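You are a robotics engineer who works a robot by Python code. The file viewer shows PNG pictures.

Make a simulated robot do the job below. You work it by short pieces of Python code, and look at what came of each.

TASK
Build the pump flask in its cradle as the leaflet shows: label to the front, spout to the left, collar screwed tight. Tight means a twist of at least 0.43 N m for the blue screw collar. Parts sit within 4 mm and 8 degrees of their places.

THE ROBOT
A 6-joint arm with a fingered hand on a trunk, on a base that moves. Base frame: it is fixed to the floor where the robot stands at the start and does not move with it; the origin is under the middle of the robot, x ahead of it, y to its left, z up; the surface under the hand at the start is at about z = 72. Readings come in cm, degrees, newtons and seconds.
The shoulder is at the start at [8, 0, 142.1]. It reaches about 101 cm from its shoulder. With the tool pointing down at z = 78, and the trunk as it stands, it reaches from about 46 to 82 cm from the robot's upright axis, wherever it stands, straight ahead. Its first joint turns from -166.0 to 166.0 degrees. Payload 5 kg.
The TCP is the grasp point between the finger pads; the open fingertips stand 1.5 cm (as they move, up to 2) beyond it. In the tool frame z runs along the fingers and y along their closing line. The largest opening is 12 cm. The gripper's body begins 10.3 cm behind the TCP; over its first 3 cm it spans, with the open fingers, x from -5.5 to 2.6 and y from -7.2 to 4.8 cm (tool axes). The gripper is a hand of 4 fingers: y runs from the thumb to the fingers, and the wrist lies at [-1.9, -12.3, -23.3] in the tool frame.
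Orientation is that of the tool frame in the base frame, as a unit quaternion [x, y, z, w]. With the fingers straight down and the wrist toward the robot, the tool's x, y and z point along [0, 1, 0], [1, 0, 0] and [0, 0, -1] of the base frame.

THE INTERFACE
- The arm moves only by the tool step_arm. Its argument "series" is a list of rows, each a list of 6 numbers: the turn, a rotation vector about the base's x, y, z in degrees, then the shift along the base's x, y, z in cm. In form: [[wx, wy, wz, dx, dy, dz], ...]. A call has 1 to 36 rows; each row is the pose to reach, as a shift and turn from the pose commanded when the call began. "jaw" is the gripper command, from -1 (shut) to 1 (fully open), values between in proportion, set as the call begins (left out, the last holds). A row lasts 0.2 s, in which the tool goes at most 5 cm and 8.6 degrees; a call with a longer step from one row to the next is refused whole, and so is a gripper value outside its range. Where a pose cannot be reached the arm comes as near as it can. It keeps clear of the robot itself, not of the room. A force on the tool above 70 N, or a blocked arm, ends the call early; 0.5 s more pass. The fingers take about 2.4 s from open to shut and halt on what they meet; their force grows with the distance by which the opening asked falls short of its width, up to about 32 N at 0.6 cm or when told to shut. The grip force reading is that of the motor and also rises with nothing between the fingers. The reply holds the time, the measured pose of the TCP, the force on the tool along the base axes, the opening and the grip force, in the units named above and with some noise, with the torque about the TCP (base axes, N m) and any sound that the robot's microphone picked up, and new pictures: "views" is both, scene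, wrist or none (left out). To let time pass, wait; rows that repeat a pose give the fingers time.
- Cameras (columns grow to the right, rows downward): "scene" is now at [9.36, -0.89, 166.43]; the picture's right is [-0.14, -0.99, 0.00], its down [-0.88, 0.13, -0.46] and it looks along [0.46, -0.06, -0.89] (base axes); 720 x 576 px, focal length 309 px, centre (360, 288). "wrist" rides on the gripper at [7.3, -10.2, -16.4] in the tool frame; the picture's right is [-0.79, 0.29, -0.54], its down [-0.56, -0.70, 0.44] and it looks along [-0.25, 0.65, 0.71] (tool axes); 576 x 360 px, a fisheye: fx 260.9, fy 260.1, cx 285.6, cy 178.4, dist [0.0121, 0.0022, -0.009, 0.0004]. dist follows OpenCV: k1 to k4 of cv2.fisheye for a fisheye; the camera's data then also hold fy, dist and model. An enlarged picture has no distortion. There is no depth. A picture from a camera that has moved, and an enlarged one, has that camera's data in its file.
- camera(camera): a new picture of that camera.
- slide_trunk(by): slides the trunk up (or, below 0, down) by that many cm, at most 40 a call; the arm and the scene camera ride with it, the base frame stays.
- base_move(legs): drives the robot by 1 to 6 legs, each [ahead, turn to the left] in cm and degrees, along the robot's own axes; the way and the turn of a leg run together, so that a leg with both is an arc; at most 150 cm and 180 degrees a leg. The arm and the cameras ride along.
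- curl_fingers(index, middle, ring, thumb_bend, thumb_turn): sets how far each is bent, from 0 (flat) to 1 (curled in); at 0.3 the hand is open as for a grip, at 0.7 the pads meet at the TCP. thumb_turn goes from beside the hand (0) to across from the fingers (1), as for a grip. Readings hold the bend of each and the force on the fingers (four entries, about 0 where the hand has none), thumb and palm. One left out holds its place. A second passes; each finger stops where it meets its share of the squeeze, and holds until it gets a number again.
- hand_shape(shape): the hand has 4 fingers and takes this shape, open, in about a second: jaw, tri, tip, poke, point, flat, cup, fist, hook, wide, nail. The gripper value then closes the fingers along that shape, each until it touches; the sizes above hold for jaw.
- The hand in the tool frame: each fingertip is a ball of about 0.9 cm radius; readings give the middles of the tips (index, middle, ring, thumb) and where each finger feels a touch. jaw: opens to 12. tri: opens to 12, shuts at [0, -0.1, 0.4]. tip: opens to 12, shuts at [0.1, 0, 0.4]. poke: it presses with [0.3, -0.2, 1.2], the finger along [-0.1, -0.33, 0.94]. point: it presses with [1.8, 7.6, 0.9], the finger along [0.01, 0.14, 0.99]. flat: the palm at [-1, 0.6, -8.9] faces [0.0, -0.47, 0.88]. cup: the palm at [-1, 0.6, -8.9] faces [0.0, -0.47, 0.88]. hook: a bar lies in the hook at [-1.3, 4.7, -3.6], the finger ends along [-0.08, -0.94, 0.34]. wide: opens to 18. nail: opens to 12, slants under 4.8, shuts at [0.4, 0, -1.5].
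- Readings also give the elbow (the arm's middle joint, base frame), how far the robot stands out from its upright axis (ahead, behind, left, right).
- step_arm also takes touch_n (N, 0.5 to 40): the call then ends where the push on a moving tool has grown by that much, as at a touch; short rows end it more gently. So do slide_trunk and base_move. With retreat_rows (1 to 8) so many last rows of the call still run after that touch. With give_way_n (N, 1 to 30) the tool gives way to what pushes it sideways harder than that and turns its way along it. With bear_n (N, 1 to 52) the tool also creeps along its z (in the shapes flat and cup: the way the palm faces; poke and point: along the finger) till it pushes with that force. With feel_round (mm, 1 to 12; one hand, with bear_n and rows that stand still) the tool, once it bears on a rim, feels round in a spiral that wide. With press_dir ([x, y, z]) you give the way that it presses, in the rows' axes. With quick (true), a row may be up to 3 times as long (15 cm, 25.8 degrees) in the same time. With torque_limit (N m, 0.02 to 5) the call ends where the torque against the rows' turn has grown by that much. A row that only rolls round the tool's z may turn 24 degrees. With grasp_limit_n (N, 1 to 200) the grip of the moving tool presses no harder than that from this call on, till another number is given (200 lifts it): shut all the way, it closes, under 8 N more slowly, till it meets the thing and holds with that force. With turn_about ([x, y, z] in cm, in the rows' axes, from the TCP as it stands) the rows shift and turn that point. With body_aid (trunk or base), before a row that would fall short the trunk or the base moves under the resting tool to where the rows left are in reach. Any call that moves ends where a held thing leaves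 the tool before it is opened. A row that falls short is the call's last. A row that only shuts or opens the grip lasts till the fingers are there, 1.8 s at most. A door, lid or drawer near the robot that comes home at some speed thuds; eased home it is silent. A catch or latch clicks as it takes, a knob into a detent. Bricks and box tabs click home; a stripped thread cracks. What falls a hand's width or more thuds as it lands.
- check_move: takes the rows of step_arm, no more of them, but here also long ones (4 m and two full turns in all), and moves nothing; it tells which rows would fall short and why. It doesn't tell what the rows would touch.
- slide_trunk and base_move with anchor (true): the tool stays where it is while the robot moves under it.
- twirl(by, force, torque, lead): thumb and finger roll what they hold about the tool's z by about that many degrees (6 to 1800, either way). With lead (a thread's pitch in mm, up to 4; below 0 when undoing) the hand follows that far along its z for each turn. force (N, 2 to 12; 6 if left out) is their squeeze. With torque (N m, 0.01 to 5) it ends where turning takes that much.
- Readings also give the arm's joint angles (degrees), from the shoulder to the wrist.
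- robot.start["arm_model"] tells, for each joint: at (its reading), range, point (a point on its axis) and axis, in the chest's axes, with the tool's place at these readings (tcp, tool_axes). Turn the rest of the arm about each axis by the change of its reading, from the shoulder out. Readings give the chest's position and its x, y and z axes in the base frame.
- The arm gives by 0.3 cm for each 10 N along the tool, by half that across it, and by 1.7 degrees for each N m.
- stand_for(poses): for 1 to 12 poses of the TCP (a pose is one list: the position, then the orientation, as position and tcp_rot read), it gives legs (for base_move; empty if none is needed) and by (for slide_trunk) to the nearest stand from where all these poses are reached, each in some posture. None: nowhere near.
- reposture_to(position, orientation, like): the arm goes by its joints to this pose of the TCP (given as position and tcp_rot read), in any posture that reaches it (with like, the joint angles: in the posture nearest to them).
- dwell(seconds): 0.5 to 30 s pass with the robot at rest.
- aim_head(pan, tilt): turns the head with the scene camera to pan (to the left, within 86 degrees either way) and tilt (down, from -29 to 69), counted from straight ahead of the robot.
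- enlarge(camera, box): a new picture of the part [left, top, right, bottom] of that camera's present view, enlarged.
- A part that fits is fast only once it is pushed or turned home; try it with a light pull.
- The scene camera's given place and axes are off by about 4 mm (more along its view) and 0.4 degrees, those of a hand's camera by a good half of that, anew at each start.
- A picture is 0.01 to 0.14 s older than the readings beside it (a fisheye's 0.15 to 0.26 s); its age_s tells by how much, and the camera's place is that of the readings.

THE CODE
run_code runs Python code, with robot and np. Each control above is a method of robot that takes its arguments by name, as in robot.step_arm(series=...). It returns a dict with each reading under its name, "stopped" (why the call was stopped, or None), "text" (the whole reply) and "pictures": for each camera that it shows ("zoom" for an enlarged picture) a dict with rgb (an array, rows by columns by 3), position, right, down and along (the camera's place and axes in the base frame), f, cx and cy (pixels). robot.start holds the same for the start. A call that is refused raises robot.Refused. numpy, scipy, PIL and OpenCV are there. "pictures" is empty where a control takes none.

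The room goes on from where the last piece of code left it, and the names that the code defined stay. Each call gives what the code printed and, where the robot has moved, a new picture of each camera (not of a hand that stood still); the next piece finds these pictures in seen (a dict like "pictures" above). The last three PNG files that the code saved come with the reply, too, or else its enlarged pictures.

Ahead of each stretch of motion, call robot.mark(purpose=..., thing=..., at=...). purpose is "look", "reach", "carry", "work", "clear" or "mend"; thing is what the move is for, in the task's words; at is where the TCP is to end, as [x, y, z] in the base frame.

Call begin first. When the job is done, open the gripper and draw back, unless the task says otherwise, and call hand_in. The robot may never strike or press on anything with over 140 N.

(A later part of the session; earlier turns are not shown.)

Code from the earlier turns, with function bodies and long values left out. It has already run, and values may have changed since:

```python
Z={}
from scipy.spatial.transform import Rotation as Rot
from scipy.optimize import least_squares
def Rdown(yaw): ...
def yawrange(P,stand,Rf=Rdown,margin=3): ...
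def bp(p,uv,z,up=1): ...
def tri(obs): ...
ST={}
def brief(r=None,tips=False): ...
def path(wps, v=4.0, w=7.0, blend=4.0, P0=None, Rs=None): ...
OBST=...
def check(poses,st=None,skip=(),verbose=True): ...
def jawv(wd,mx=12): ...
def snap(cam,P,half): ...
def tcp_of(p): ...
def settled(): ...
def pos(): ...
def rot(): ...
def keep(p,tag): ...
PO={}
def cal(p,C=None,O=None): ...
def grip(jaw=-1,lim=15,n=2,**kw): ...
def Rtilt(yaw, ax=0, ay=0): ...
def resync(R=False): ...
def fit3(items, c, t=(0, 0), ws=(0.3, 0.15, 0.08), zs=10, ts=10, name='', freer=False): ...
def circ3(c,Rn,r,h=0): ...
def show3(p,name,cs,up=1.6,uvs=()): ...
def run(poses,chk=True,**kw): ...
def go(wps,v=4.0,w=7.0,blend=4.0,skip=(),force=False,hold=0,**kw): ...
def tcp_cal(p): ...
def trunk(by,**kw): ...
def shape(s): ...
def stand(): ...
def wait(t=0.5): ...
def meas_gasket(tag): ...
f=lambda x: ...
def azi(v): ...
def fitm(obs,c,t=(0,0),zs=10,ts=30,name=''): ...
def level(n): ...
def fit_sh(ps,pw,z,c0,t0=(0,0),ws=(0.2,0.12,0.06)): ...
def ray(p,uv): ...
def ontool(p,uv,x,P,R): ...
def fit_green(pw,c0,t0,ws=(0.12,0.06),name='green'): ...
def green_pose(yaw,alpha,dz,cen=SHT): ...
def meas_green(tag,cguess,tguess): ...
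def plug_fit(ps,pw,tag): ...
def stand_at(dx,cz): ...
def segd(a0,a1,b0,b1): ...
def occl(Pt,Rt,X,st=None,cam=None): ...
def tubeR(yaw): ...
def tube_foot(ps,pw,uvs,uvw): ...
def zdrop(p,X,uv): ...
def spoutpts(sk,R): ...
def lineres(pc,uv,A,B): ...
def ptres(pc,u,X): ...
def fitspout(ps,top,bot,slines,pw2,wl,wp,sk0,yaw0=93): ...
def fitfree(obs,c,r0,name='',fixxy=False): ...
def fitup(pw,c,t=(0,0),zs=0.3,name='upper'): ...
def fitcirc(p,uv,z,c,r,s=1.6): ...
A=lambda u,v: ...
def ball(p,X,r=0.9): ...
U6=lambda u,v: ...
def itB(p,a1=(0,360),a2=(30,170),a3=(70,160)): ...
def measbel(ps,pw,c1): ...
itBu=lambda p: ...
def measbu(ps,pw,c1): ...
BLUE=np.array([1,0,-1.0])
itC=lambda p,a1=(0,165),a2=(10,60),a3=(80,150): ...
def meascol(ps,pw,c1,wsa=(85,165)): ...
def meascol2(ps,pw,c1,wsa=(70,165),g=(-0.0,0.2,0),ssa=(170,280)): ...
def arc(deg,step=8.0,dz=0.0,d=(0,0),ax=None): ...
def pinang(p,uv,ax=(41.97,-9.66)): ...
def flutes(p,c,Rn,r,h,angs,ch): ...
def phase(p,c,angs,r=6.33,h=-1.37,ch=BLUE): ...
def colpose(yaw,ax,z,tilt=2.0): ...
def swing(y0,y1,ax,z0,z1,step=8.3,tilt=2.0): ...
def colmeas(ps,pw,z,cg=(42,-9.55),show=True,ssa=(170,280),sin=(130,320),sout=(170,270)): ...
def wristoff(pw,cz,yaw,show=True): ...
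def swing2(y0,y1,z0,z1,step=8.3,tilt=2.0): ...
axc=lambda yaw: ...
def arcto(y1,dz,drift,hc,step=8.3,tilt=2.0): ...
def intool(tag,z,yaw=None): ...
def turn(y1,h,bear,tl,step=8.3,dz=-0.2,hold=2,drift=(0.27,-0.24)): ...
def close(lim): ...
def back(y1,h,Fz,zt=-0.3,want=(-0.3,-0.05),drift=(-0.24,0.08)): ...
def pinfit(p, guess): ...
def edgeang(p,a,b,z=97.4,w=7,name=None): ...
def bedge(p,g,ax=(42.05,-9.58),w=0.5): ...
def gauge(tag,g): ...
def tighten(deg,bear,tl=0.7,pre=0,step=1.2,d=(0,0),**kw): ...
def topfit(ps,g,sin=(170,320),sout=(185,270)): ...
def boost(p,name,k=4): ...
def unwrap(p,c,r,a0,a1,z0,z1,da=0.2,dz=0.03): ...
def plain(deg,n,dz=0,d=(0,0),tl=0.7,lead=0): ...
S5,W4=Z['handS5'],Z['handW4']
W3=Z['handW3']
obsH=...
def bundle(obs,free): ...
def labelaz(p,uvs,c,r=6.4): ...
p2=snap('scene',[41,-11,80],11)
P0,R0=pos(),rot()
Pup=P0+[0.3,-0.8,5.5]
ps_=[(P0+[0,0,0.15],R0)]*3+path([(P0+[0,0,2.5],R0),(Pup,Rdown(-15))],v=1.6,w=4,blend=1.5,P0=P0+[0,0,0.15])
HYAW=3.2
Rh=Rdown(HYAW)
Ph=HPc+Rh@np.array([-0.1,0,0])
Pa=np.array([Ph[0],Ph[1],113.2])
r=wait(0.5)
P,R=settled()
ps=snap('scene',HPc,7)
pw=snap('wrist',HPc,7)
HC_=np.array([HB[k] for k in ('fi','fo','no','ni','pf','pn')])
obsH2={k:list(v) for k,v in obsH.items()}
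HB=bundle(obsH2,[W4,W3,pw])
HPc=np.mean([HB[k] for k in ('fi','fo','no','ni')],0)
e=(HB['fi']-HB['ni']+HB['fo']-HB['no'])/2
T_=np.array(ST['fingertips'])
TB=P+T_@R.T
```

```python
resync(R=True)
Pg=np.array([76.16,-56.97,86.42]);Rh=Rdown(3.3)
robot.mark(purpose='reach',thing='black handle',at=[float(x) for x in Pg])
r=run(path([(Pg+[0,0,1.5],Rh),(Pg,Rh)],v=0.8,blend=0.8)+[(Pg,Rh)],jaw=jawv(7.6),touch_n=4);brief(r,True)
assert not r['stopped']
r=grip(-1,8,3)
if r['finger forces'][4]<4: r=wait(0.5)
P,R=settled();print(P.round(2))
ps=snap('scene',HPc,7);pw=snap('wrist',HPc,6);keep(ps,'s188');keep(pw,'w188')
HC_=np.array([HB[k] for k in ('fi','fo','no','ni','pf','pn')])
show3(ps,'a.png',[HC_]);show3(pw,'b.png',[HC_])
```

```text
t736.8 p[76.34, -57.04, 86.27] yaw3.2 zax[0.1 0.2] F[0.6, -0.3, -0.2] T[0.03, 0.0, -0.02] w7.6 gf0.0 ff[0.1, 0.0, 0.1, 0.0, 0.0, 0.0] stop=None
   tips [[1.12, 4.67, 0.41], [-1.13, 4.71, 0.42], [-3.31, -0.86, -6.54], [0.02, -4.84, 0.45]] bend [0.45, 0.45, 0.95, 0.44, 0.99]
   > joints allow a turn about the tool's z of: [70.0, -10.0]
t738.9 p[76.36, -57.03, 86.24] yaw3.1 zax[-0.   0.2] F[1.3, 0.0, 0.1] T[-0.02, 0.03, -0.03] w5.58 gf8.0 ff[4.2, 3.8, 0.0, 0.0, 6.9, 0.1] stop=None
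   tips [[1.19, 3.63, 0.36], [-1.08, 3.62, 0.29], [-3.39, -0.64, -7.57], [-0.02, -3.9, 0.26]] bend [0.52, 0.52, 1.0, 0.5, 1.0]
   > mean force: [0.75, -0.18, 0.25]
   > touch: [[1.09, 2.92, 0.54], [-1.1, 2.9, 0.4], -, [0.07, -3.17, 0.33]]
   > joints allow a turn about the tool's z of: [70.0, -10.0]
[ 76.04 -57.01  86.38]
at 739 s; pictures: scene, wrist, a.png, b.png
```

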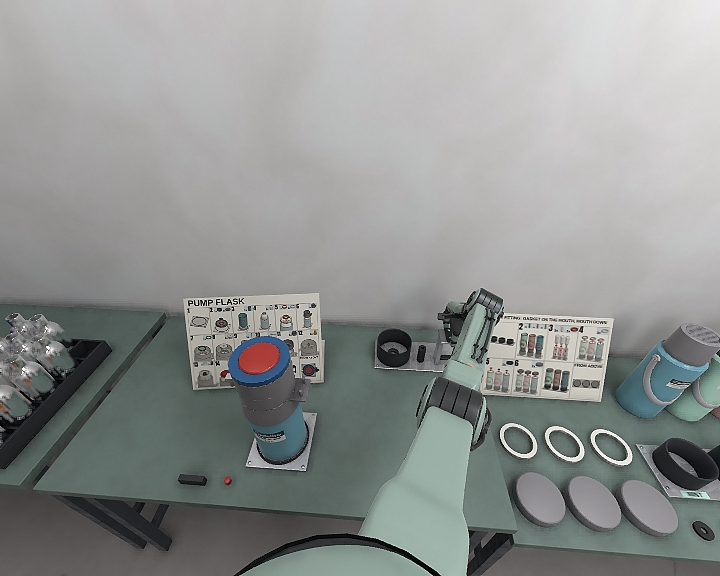

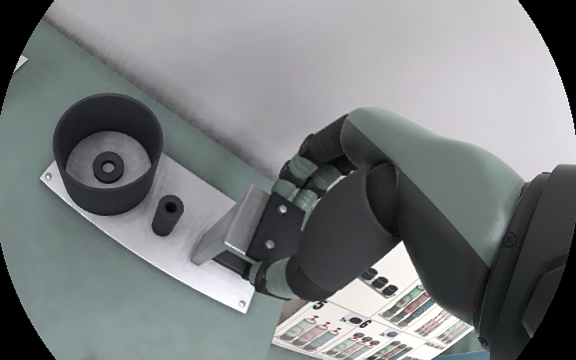

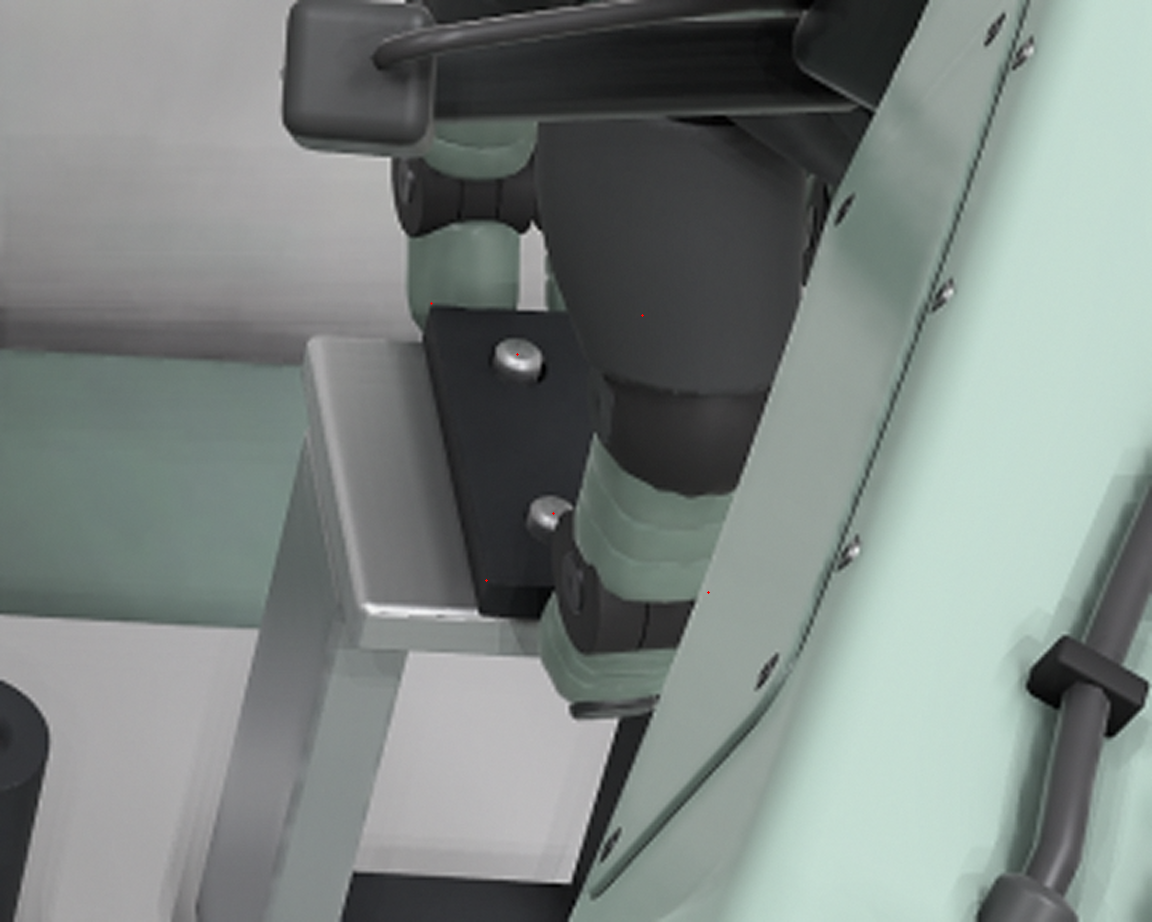

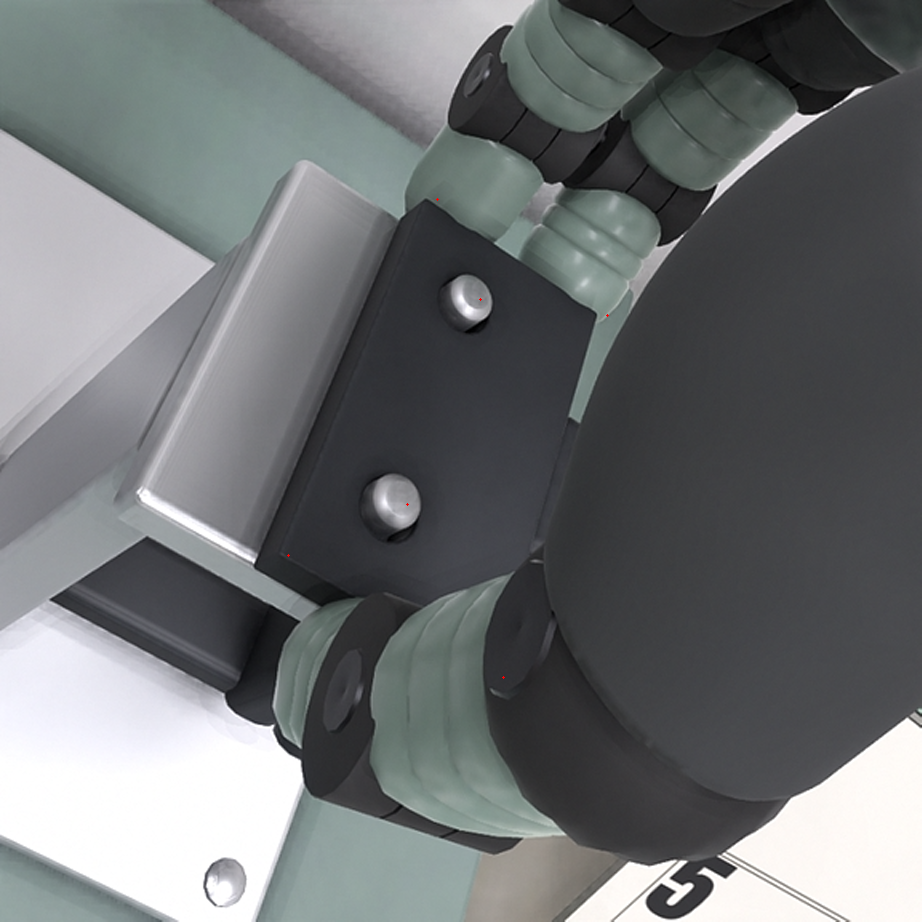

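```python
Pgrip,Rgrip=P.copy(),R.copy()
P0,R0=pos(),rot()
robot.mark(purpose='carry',thing='black handle',at=[42.65,-18.6,98.3])
r=run(path([(P0+[0,0,2.2],R0)],v=0.5)+[(P0+[0,0,2.2],R0)]*2,touch_n=7,chk=False);brief(r,True)
P,R=settled();print(P.round(2))
Hc=lambda P,R: P+(HC_-Pgrip-[0.0,0,0])@Rgrip@R.T
ps=snap('scene',HPc+[0,0,1],7);pw=snap('wrist',HPc+(P-Pgrip),6);keep(ps,'s189');keep(pw,'w189')
show3(ps,'a.png',[Hc(P,R)]);show3(pw,'b.png',[Hc(P,R)])
```

```text
t740.9 p[76.28, -57.02, 88.58] yaw3.1 zax[-0.   0.2] F[-0.2, -0.2, -0.4] T[-0.02, -0.01, 0.03] w5.45 gf8.1 ff[4.0, 3.7, 0.1, 0.1, 7.7, 0.1] stop=None
   tips [[1.05, 3.57, 0.53], [-1.06, 3.52, 0.54], [-3.45, -0.57, -7.8], [-0.02, -3.9, 0.26]] bend [0.52, 0.52, 1.0, 0.51, 1.0]
   > mean force: [-0.04, -0.23, -0.54]
   > touch: [[1.08, 2.9, 0.57], [-1.06, 2.92, 0.35], -, [0.07, -3.08, 0.31]]
   > joints allow a turn about the tool's z of: [70.0, -10.0]
[ 76.07 -57.09  88.53]
at 741 s; pictures: scene, wrist, a.png, b.png
```

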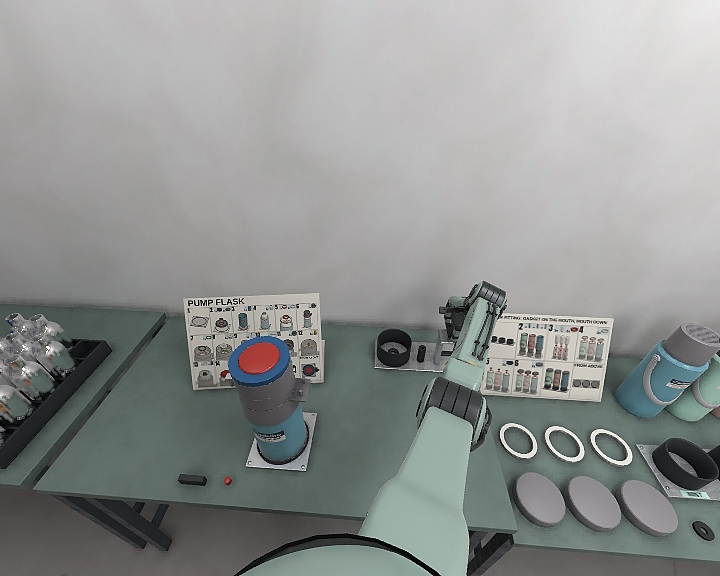

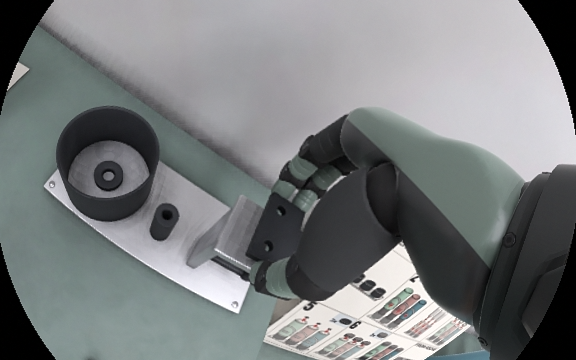

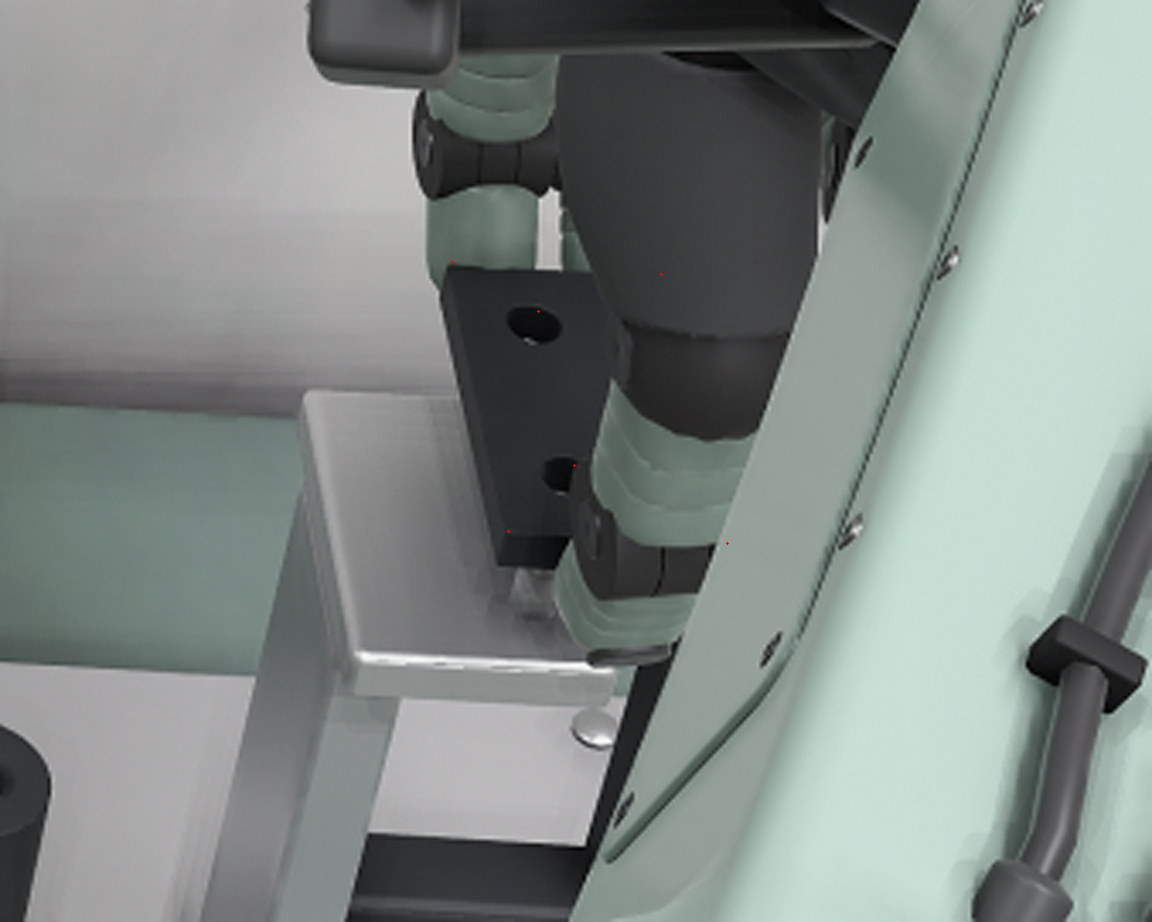

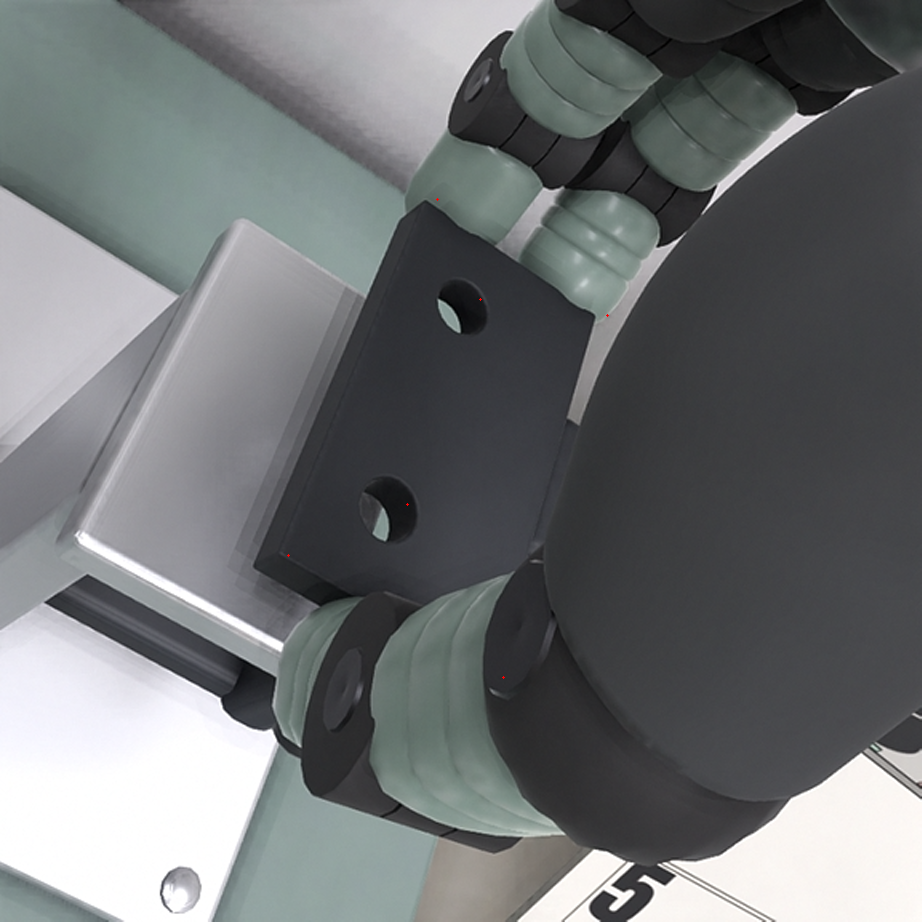

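```python
pb=[bp(Z['s186'],u,97.4,1.6).ravel() for u in ((834,476),(809,599))];print(np.round(pb,2))
m=np.mean(pb,0)[:2]-[42.04,-9.53];print('pin radial',np.linalg.norm(m).round(2),np.degrees(np.arctan2(m[1],m[0])).round(1))
RT=np.linalg.norm(m)+0.6
ph=np.radians(np.arange(-50,51,2.5))
def wall(z): return np.c_[RT-6.36*np.cos(ph),6.36*np.sin(ph),np.full(len(ph),z)]
p=snap('scene',P+[-3,0,8],11);keep(p,'s189b')
show3(p,'a.png',[P+wall(z)@R.T for z in (-9.45,-7,-4)])
w=robot.enlarge(camera='wrist',box=[250,70,480,300])['pictures']['zoom'];w['cam']='wrist';keep(w,'w189b')
show3(w,'b.png',[P+wall(z)@R.T for z in (-9.45,-7,-4)])
P1,R1=tcp_of(Z['w156']) if False else (np.array([42.17,-9.71,108.05]),Rtilt(100,2))
show3(Z['s156'],'c.png',[P1+wall(z)@R1.T for z in (-9.45,-7,-4)])
```

```text
[[ 44.13 -17.69  97.4 ]
 [ 40.77 -17.87  97.4 ]]
pin radial 8.26 -87.2
at 741 s; pictures: a.png, b.png, c.png
```

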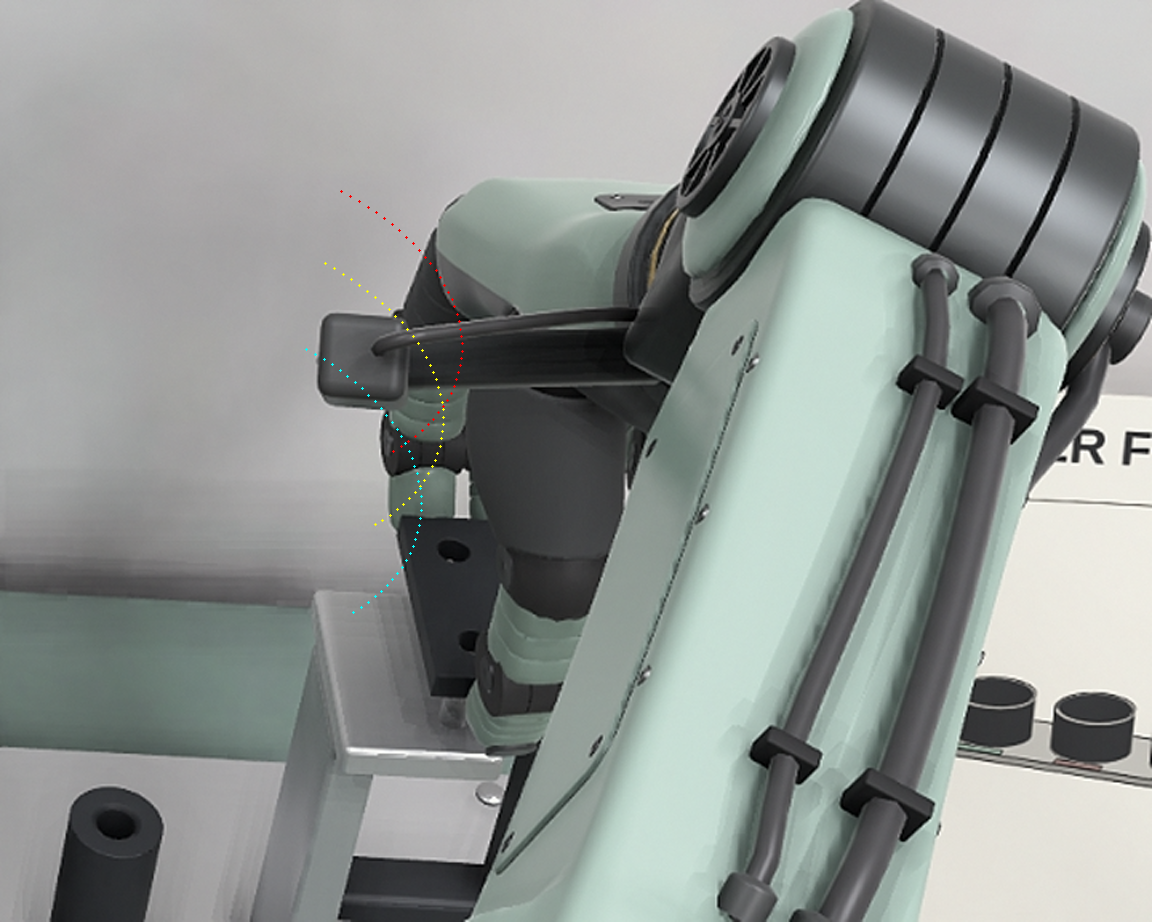

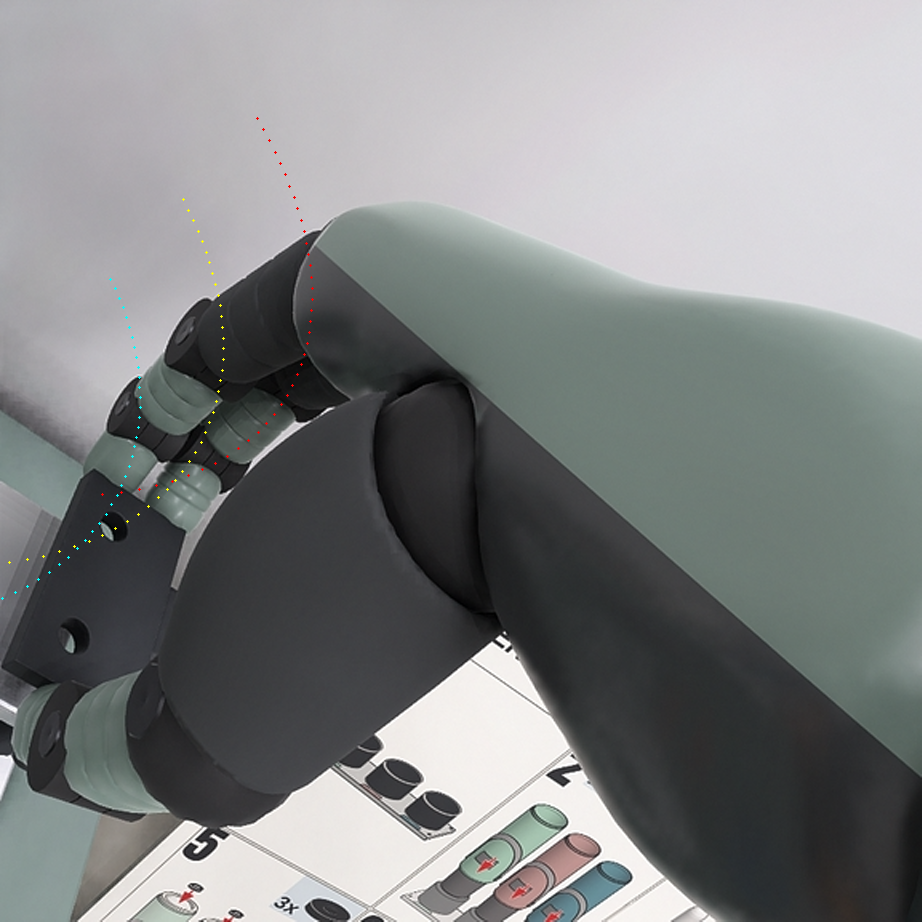

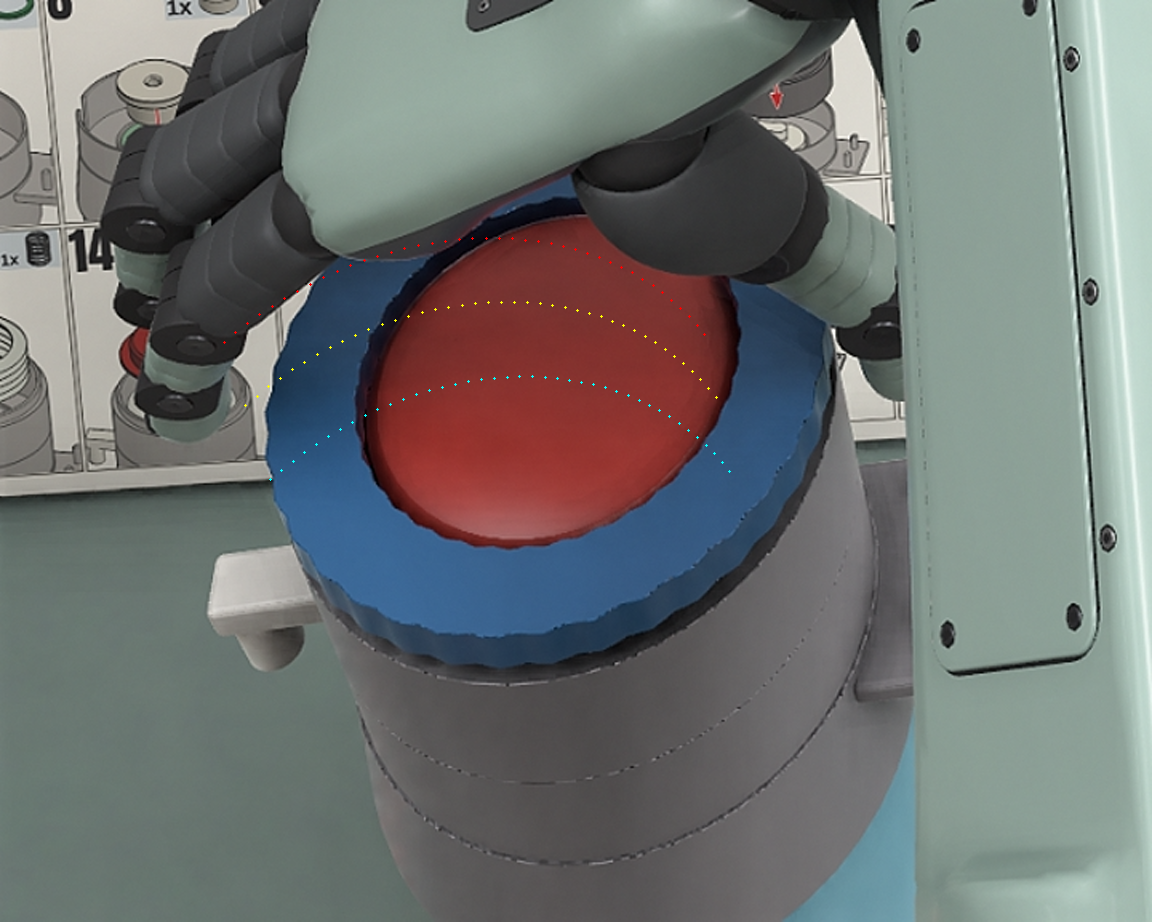

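```python
st=stand()
for z in (144,146,148,150):
    s_=(st[0],st[1],st[2],z)
    print(z,'bracket',[yawrange(np.array([42.6,-18,zz]),s_,margin=5) for zz in (99,101,103)],'cap2',yawrange(np.array([56.6,-50.3,73.3]),s_,margin=5),'cap1',yawrange(np.array([29.55,0.9,73.3]),s_,margin=5), 'mid',yawrange(np.array([55,-40,z-133+91]),s_,margin=5))
```

```text
144 bracket [[(-30, 80)], [(-30, 70)], [(-20, 60)]] cap2 [(-100, 50)] cap1 [(-180, -180), (-100, 180)] mid [(-60, 60)]
146 bracket [[(-40, 80)], [(-30, 80)], [(-30, 70)]] cap2 [(-90, 40)] cap1 [(-80, 170)] mid [(-60, 60)]
148 bracket [[(-40, 90)], [(-40, 80)], [(-30, 80)]] cap2 [(-80, 30)] cap1 [(-70, 150)] mid [(-60, 60)]
150 bracket [[(-50, 90)], [(-40, 90)], [(-40, 80)]] cap2 [(-70, 20)] cap1 [(-60, 140)] mid [(-60, 60)]
at 741 s; pictures: none, as the robot has not moved
```

```python
resync(R=True);P0=pos()
R1=Rdown(3.7)
robot.mark(purpose='carry',thing='black handle',at=[42.6,-18.4,98.3])
r=go([(P0+[-0.3,-0.9,1.4],R1),(P0+[-9,-0.9,2.2],R1),((54,-38,90.5),R1)],v=3.0,blend=2.0,skip=('handle',))
r=trunk(14)
print(pos().round(2))
Ppre=np.array([42.85,-22.0,101.6])
r=go([((44,-26.5,102.2),R1),(Ppre,R1)],v=3.0,blend=3,skip=('bracket',),hold=3);brief(r,True)
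P,R=settled();print(P.round(2))
ps=snap('scene',[42.6,-19,98],9);pw=snap('wrist',[42.6,-19.5,99.5],7);keep(ps,'s190');keep(pw,'w190')
PB=np.array([[44.2,-17.7,97.4],[40.8,-17.9,97.4],[44.2,-17.7,99.2],[40.8,-17.9,99.2]])
show3(ps,'a.png',[Hc(P,R),PB]);show3(pw,'b.png',[Hc(P,R),PB])
```

```text
n 14 joint margin (np.float64(21.3), 13, [22.0, 16.0, 0.0, 115.0, 6.0, -94.0, -8.0]) arm clear (np.float64(9.7), 13, 'cam', 'bracket') open-finger clear (np.float64(11.3), 8, 'liner')
t744.4 p[54.16, -37.8, 90.54] yaw4.1 zax[ 0.2 -0.3] F[0.8, -0.7, -2.1] T[0.0, 0.0, 0.02] w5.46 gf7.5 ff[3.9, 3.6, 0.0, 0.0, 7.5, 0.0] stop=None
   > touch: [[1.05, 2.93, 0.6], [-1.08, 2.9, 0.33], -, [0.05, -3.1, 0.31]]
   > joints allow a turn about the tool's z of: [80.0, -70.0]
t746.6 p[54.19, -37.75, 104.37] yaw4.1 zax[ 0.2 -0.3] F[-0.9, -0.2, 0.9] T[0.02, 0.03, 0.02] w5.47 gf8.2 ff[4.3, 3.4, 0.0, 0.0, 7.7, 0.0] stop=None
   > touch: [[1.04, 2.72, 0.5], [-1.09, 2.9, 0.53], -, [0.04, -3.1, 0.34]]
chest [-8.63, -38.01, 146.79]
[ 54.   -38.02 104.6 ]
n 9 joint margin (np.float64(17.0), 8, [-4.0, 1.0, 0.0, 128.0, -9.0, -94.0, 12.0]) arm clear (np.float64(4.1), 8, 'palm', 'stack') open-finger clear (np.float64(5.9), 8, 'stack')
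t749.1 p[43.19, -21.77, 101.61] yaw3.5 zax[0.2 0.1] F[-0.2, -0.2, -0.5] T[0.02, 0.06, -0.01] w5.47 gf7.9 ff[4.3, 3.3, 0.0, 0.0, 7.7, 0.0] stop=None
   > mean force: [-0.11, 0.21, -0.41]
   > touch: [[1.15, 2.8, 0.46], [-1.06, 2.93, 0.5], -, [0.15, -3.04, 0.3]]
   > joints allow a turn about the tool's z of: [50.0, -80.0]
t749.1 p[43.19, -21.77, 101.61] yaw3.5 zax[0.2 0.1] F[-0.2, -0.2, -0.5] T[0.02, 0.06, -0.01] w5.47 gf7.9 ff[4.3, 3.3, 0.0, 0.0, 7.7, 0.0] stop=None
   tips [[1.12, 3.5, 0.45], [-1.06, 3.52, 0.54], [-3.41, -0.46, -7.79], [-0.02, -3.9, 0.26]] bend [0.53, 0.52, 1.0, 0.52, 1.0]
   > mean force: [-0.11, 0.21, -0.41]
   > touch: [[1.15, 2.8, 0.46], [-1.06, 2.93, 0.5], -, [0.15, -3.04, 0.3]]
   > joints allow a turn about the tool's z of: [50.0, -80.0]
[ 42.96 -21.95 101.57]
at 749 s; pictures: scene, wrist, a.png, b.png
```

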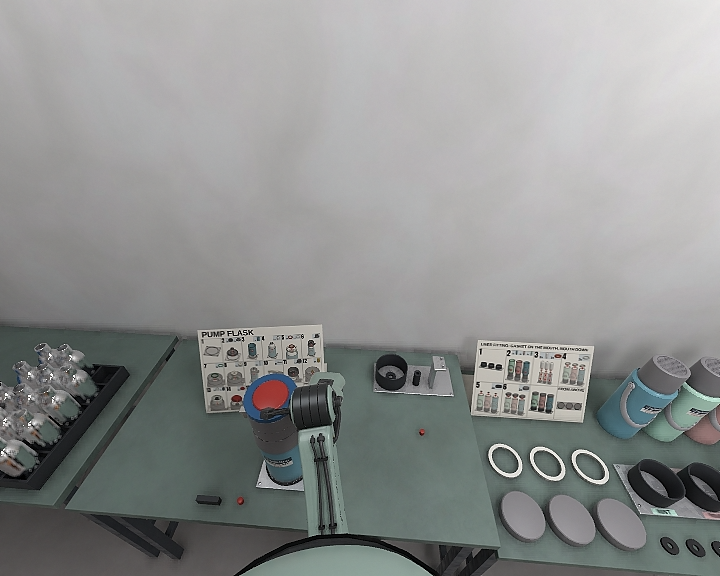

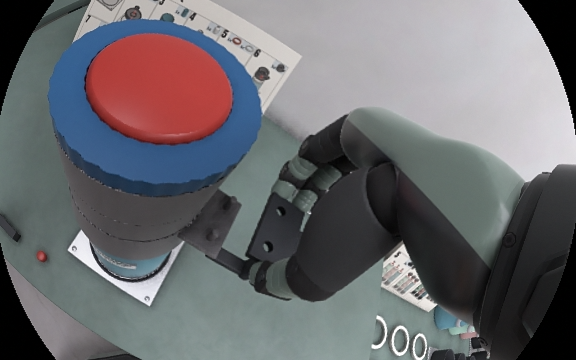

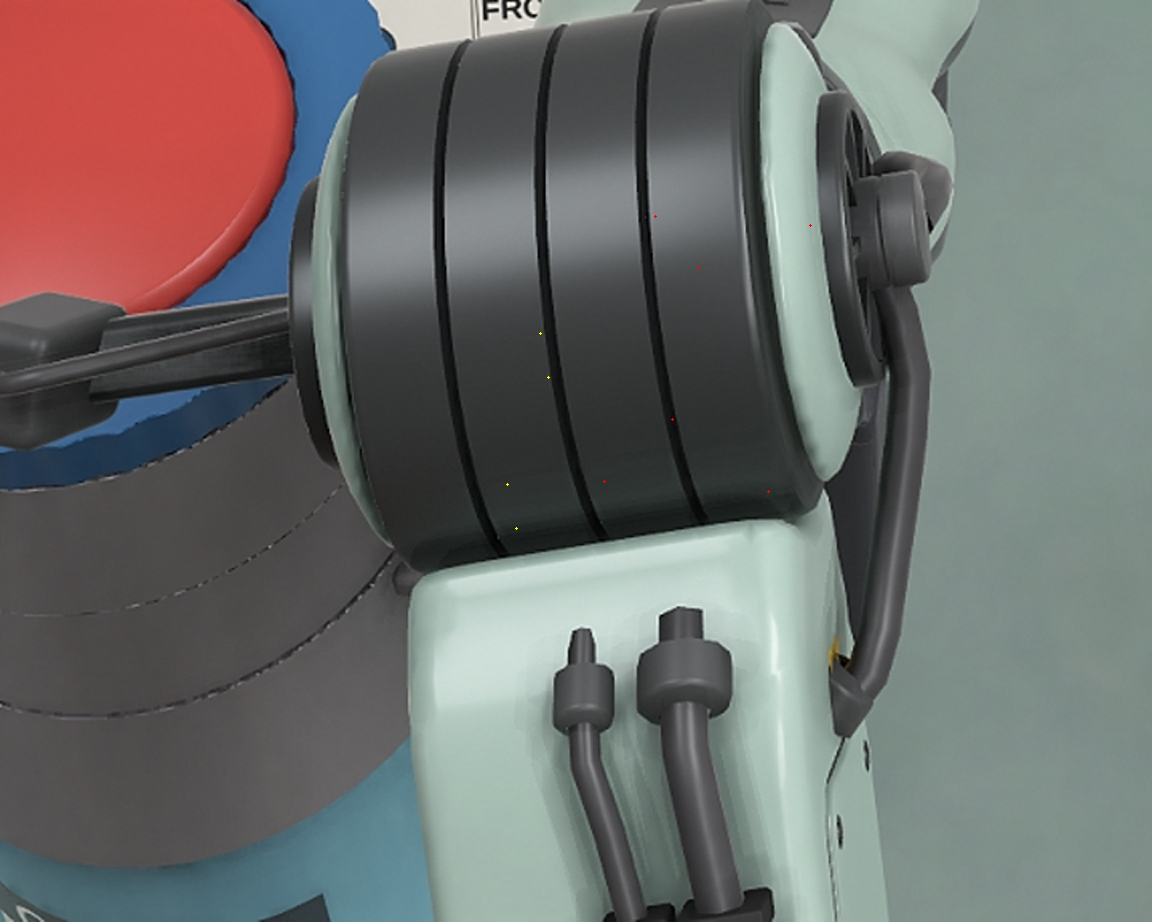

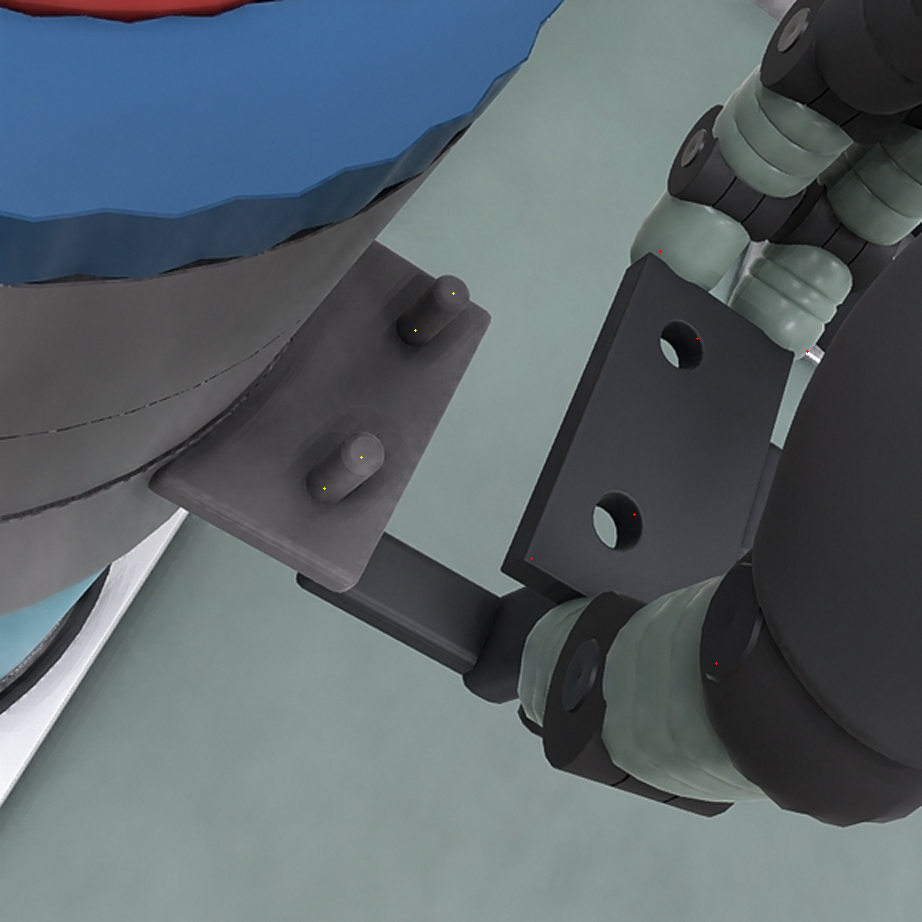

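```python
pa=snap('wrist',[42.4,-17.7,98.0],4.2);pb=snap('wrist',P+[0,0.3,-0.3],3.8);keep(pa,'w190a');keep(pb,'w190b')
def gam(p,name,cs=(),up=2.0,g=0.6,uvs=()):
    q=dict(p);im=p['rgb'].astype(float)/255;lo,hi=np.percentile(im,[0.5,90]);q['rgb']=(np.clip((im-lo*0.8)/(hi-lo*0.8),0,1)**g*255).astype(np.uint8)
    show3(q,name,list(cs),up=up,uvs=uvs)
gam(pa,'a.png',g=1.0);gam(pb,'b.png',g=0.7)
```

```text
at 749 s; pictures: a.png, b.png
```

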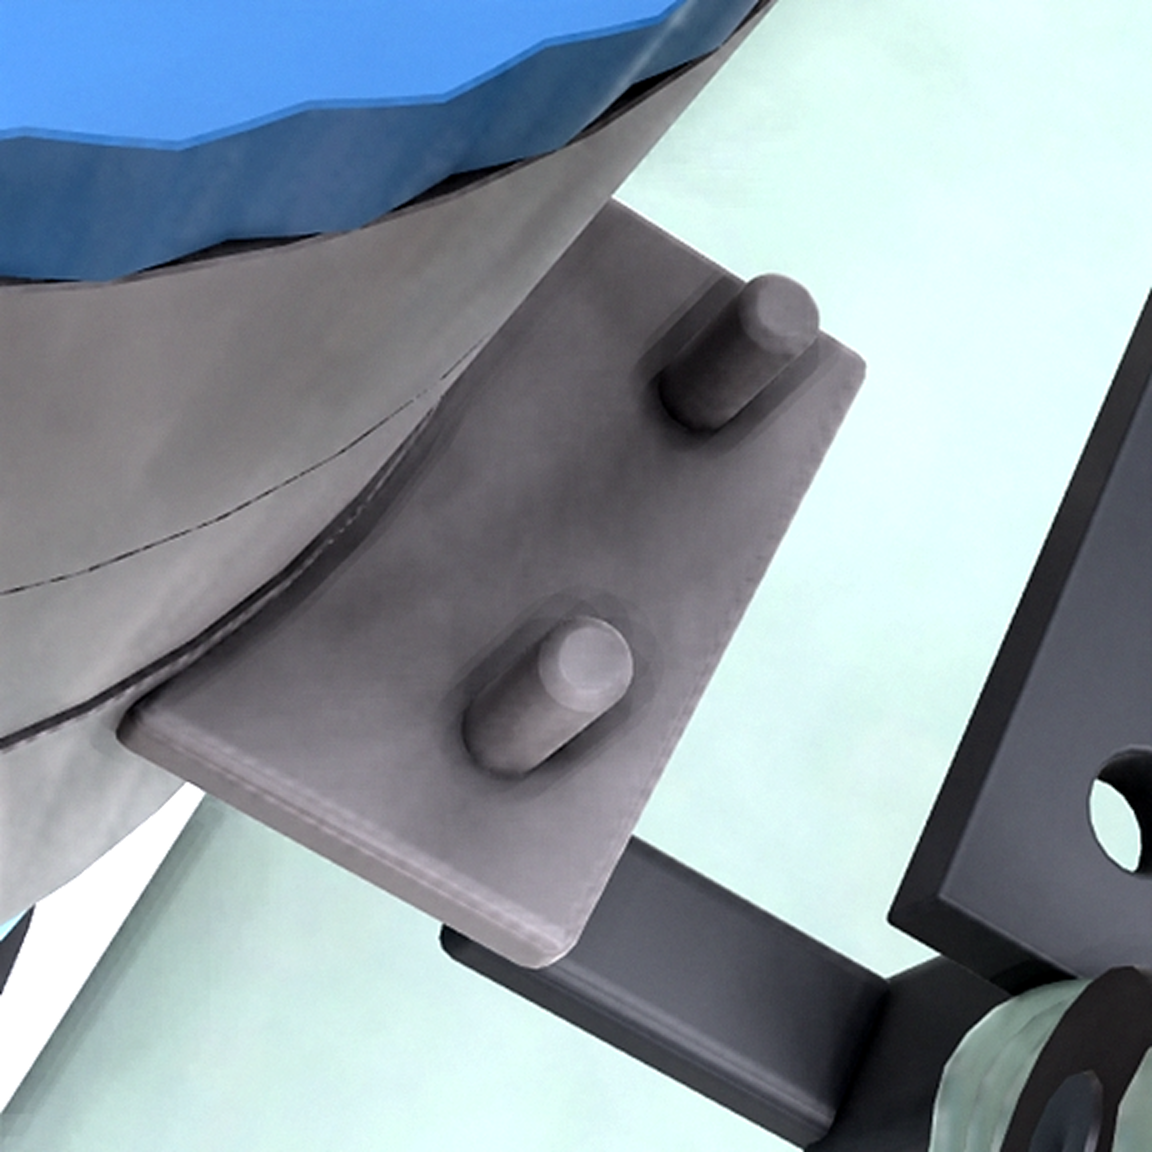

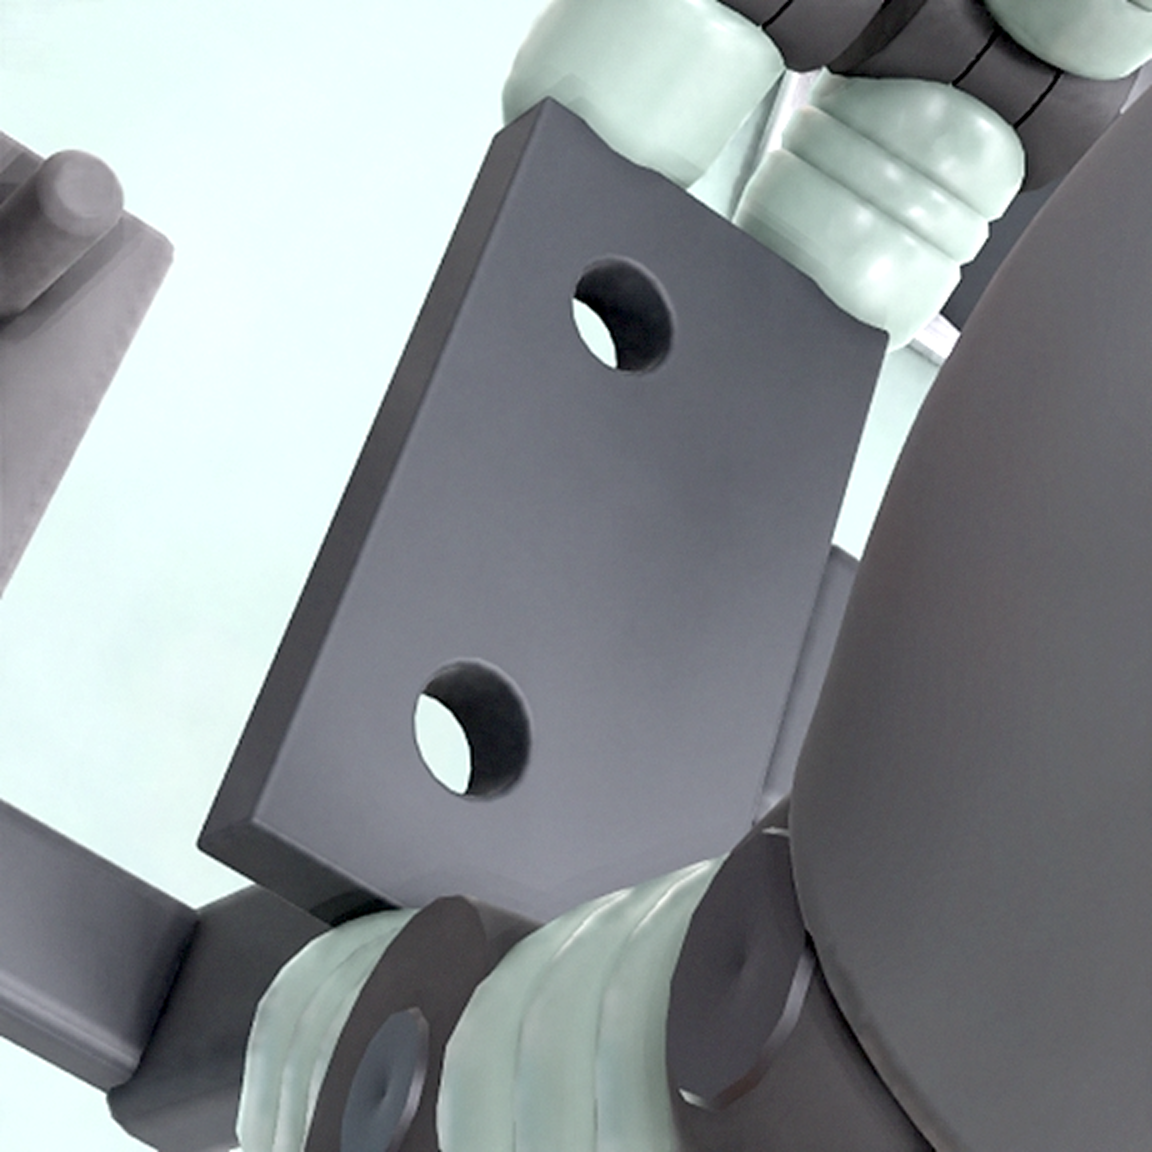

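```python
PO.clear()
HM={'fi':(2.98,1.68,0),'fo':(2.98,-1.68,0),'ni':(-2.98,1.68,0),'bni':(-2.98,1.68,-0.79),'bfi':(2.98,1.68,-0.79),'hf':(1.7,0.5,0),'hn':(-1.7,0.5,0),'fj':(-1.02,-2.37,-11.7)}
def fitplate(obs,c0,yaw0=3.7,ts=5,name=''):
    def f(x):
        Rp=Rot.from_rotvec(np.radians(x[3:])).as_matrix()
        return np.r_[np.concatenate([ptres(cal(p),np.array(u)/s,x[:3]+Rp@np.array(HM[k])) for p,s,k,u in obs]),x[3:5]/ts*0.02]
    s=least_squares(f,np.r_[c0,0,0,yaw0]);print(name,'plate',s.x[:3].round(2),'rot',s.x[3:].round(2),'rms',s.fun[:-2].std().round(3))
    return s.x[:3],Rot.from_rotvec(np.radians(s.x[3:])).as_matrix()
obs=[(pb,2,'fi',(548,96)),(pb,2,'fo',(889,334)),(pb,2,'ni',(254,822)),(pb,2,'bni',(197,845)),(pb,2,'bfi',(499,133)),(pb,2,'hf',(623,315)),(pb,2,'hn',(472,729))]
c_,Rp=fitplate(obs,P,name='no foot')
c_,Rp=fitplate(obs+[(pb,2,'fj',(111,1090))],P,name='foot')
print('in tool',(R.T@(c_-P)).round(2))
c8,Rp8=fitplate([(Z['w188'],1.6,k,u) for k,u in (('fi',(426,199)),('fo',(597,314)),('ni',(281,552)),('bni',(255,566)),('fj',(229,691)))],Pgrip,name='on holder');print('in tool',(Rgrip.T@(c8-Pgrip)).round(2))
H2=np.array([c_+Rp@np.array(HM[k]) for k in ('hf','hn')]);print('holes',H2.round(2))
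for z in (98.8,99.0,99.2,99.4):
    A=np.array([bp(pa,u,z,2).ravel() for u in ((785,315),(591,658))]);d=A[0]-A[1];print(z,A.round(2).tolist(),np.linalg.norm(d).round(3),np.degrees(np.arctan2(d[1],d[0])).round(2))
for z in (97.0,97.2,97.4,97.6):
    A=np.array([bp(pa,u,z,2).ravel() for u in ((700,390),(509,724))]);d=A[0]-A[1];print(z,A.round(2).tolist(),np.linalg.norm(d).round(3))
wf=robot.enlarge(camera='wrist',box=[40,0,290,250])['pictures']['zoom'];wf['cam']='wrist';keep(wf,'w190c')
cc,Rn,E=fit3([(wf,4.37,0,(130,300),-BLUE),(wf,6.33,0,(-60,130),BLUE),(wf,6.33,-1.37,(165,250),BLUE)],[42.04,-9.52,107.7],ws=(0.4,0.2,0.12),ts=0.05,name='collar')
show3(wf,'a.png',[circ3(cc,Rn,4.37,0),circ3(cc,Rn,6.33,0)],uvs=E)
print('pins by scene+wrist',[tri([(Z['s186'],np.array(a)/1.6),(pa,np.array(b)/2)]) for a,b in (((831,441),(785,315)),((805,564),(591,658)))])
```

```text
no foot plate [ 43.13 -21.87 101.14] rot [ 2.36 -0.88  4.75] rms 0.009
foot plate [ 43.05 -21.83 101.27] rot [ 1.78 -0.04  4.5 ] rms 0.011
in tool [0.12 0.1  0.3 ]
on holder plate [ 76.23 -56.93  86.02] rot [ 0.23 -0.04  4.02] rms 0.005
in tool [0.08 0.2  0.35]
holes [[ 44.71 -21.2  101.29]
 [ 41.32 -21.46 101.28]]
98.8 [[44.46, -17.76, 98.8], [41.1, -17.94, 98.8]] 3.359 3.2
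99.0 [[44.33, -17.73, 99.0], [41.01, -17.92, 99.0]] 3.323 3.2
99.2 [[44.21, -17.71, 99.2], [40.92, -17.89, 99.2]] 3.288 3.2
99.4 [[44.08, -17.68, 99.4], [40.83, -17.86, 99.4]] 3.253 3.2
97.0 [[44.48, -17.72, 97.0], [41.1, -17.93, 97.0]] 3.388
97.2 [[44.37, -17.7, 97.2], [41.02, -17.9, 97.2]] 3.355
97.4 [[44.25, -17.68, 97.4], [40.93, -17.88, 97.4]] 3.323
97.6 [[44.13, -17.65, 97.6], [40.85, -17.85, 97.6]] 3.29
collar c [ 42.214  -9.526 107.513] tilt(rx,ry) [-0.    0.03] dr -0.0 n 200 [85, 95, 43] rms 0.017
pins by scene+wrist [(array([ 44.25815001, -17.72315592,  99.0954981 ]), [0.012, 0.012]), (array([ 40.9129019 , -17.89772202,  99.12736492]), [0.039, 0.039])]
at 749 s; pictures: a.png
```

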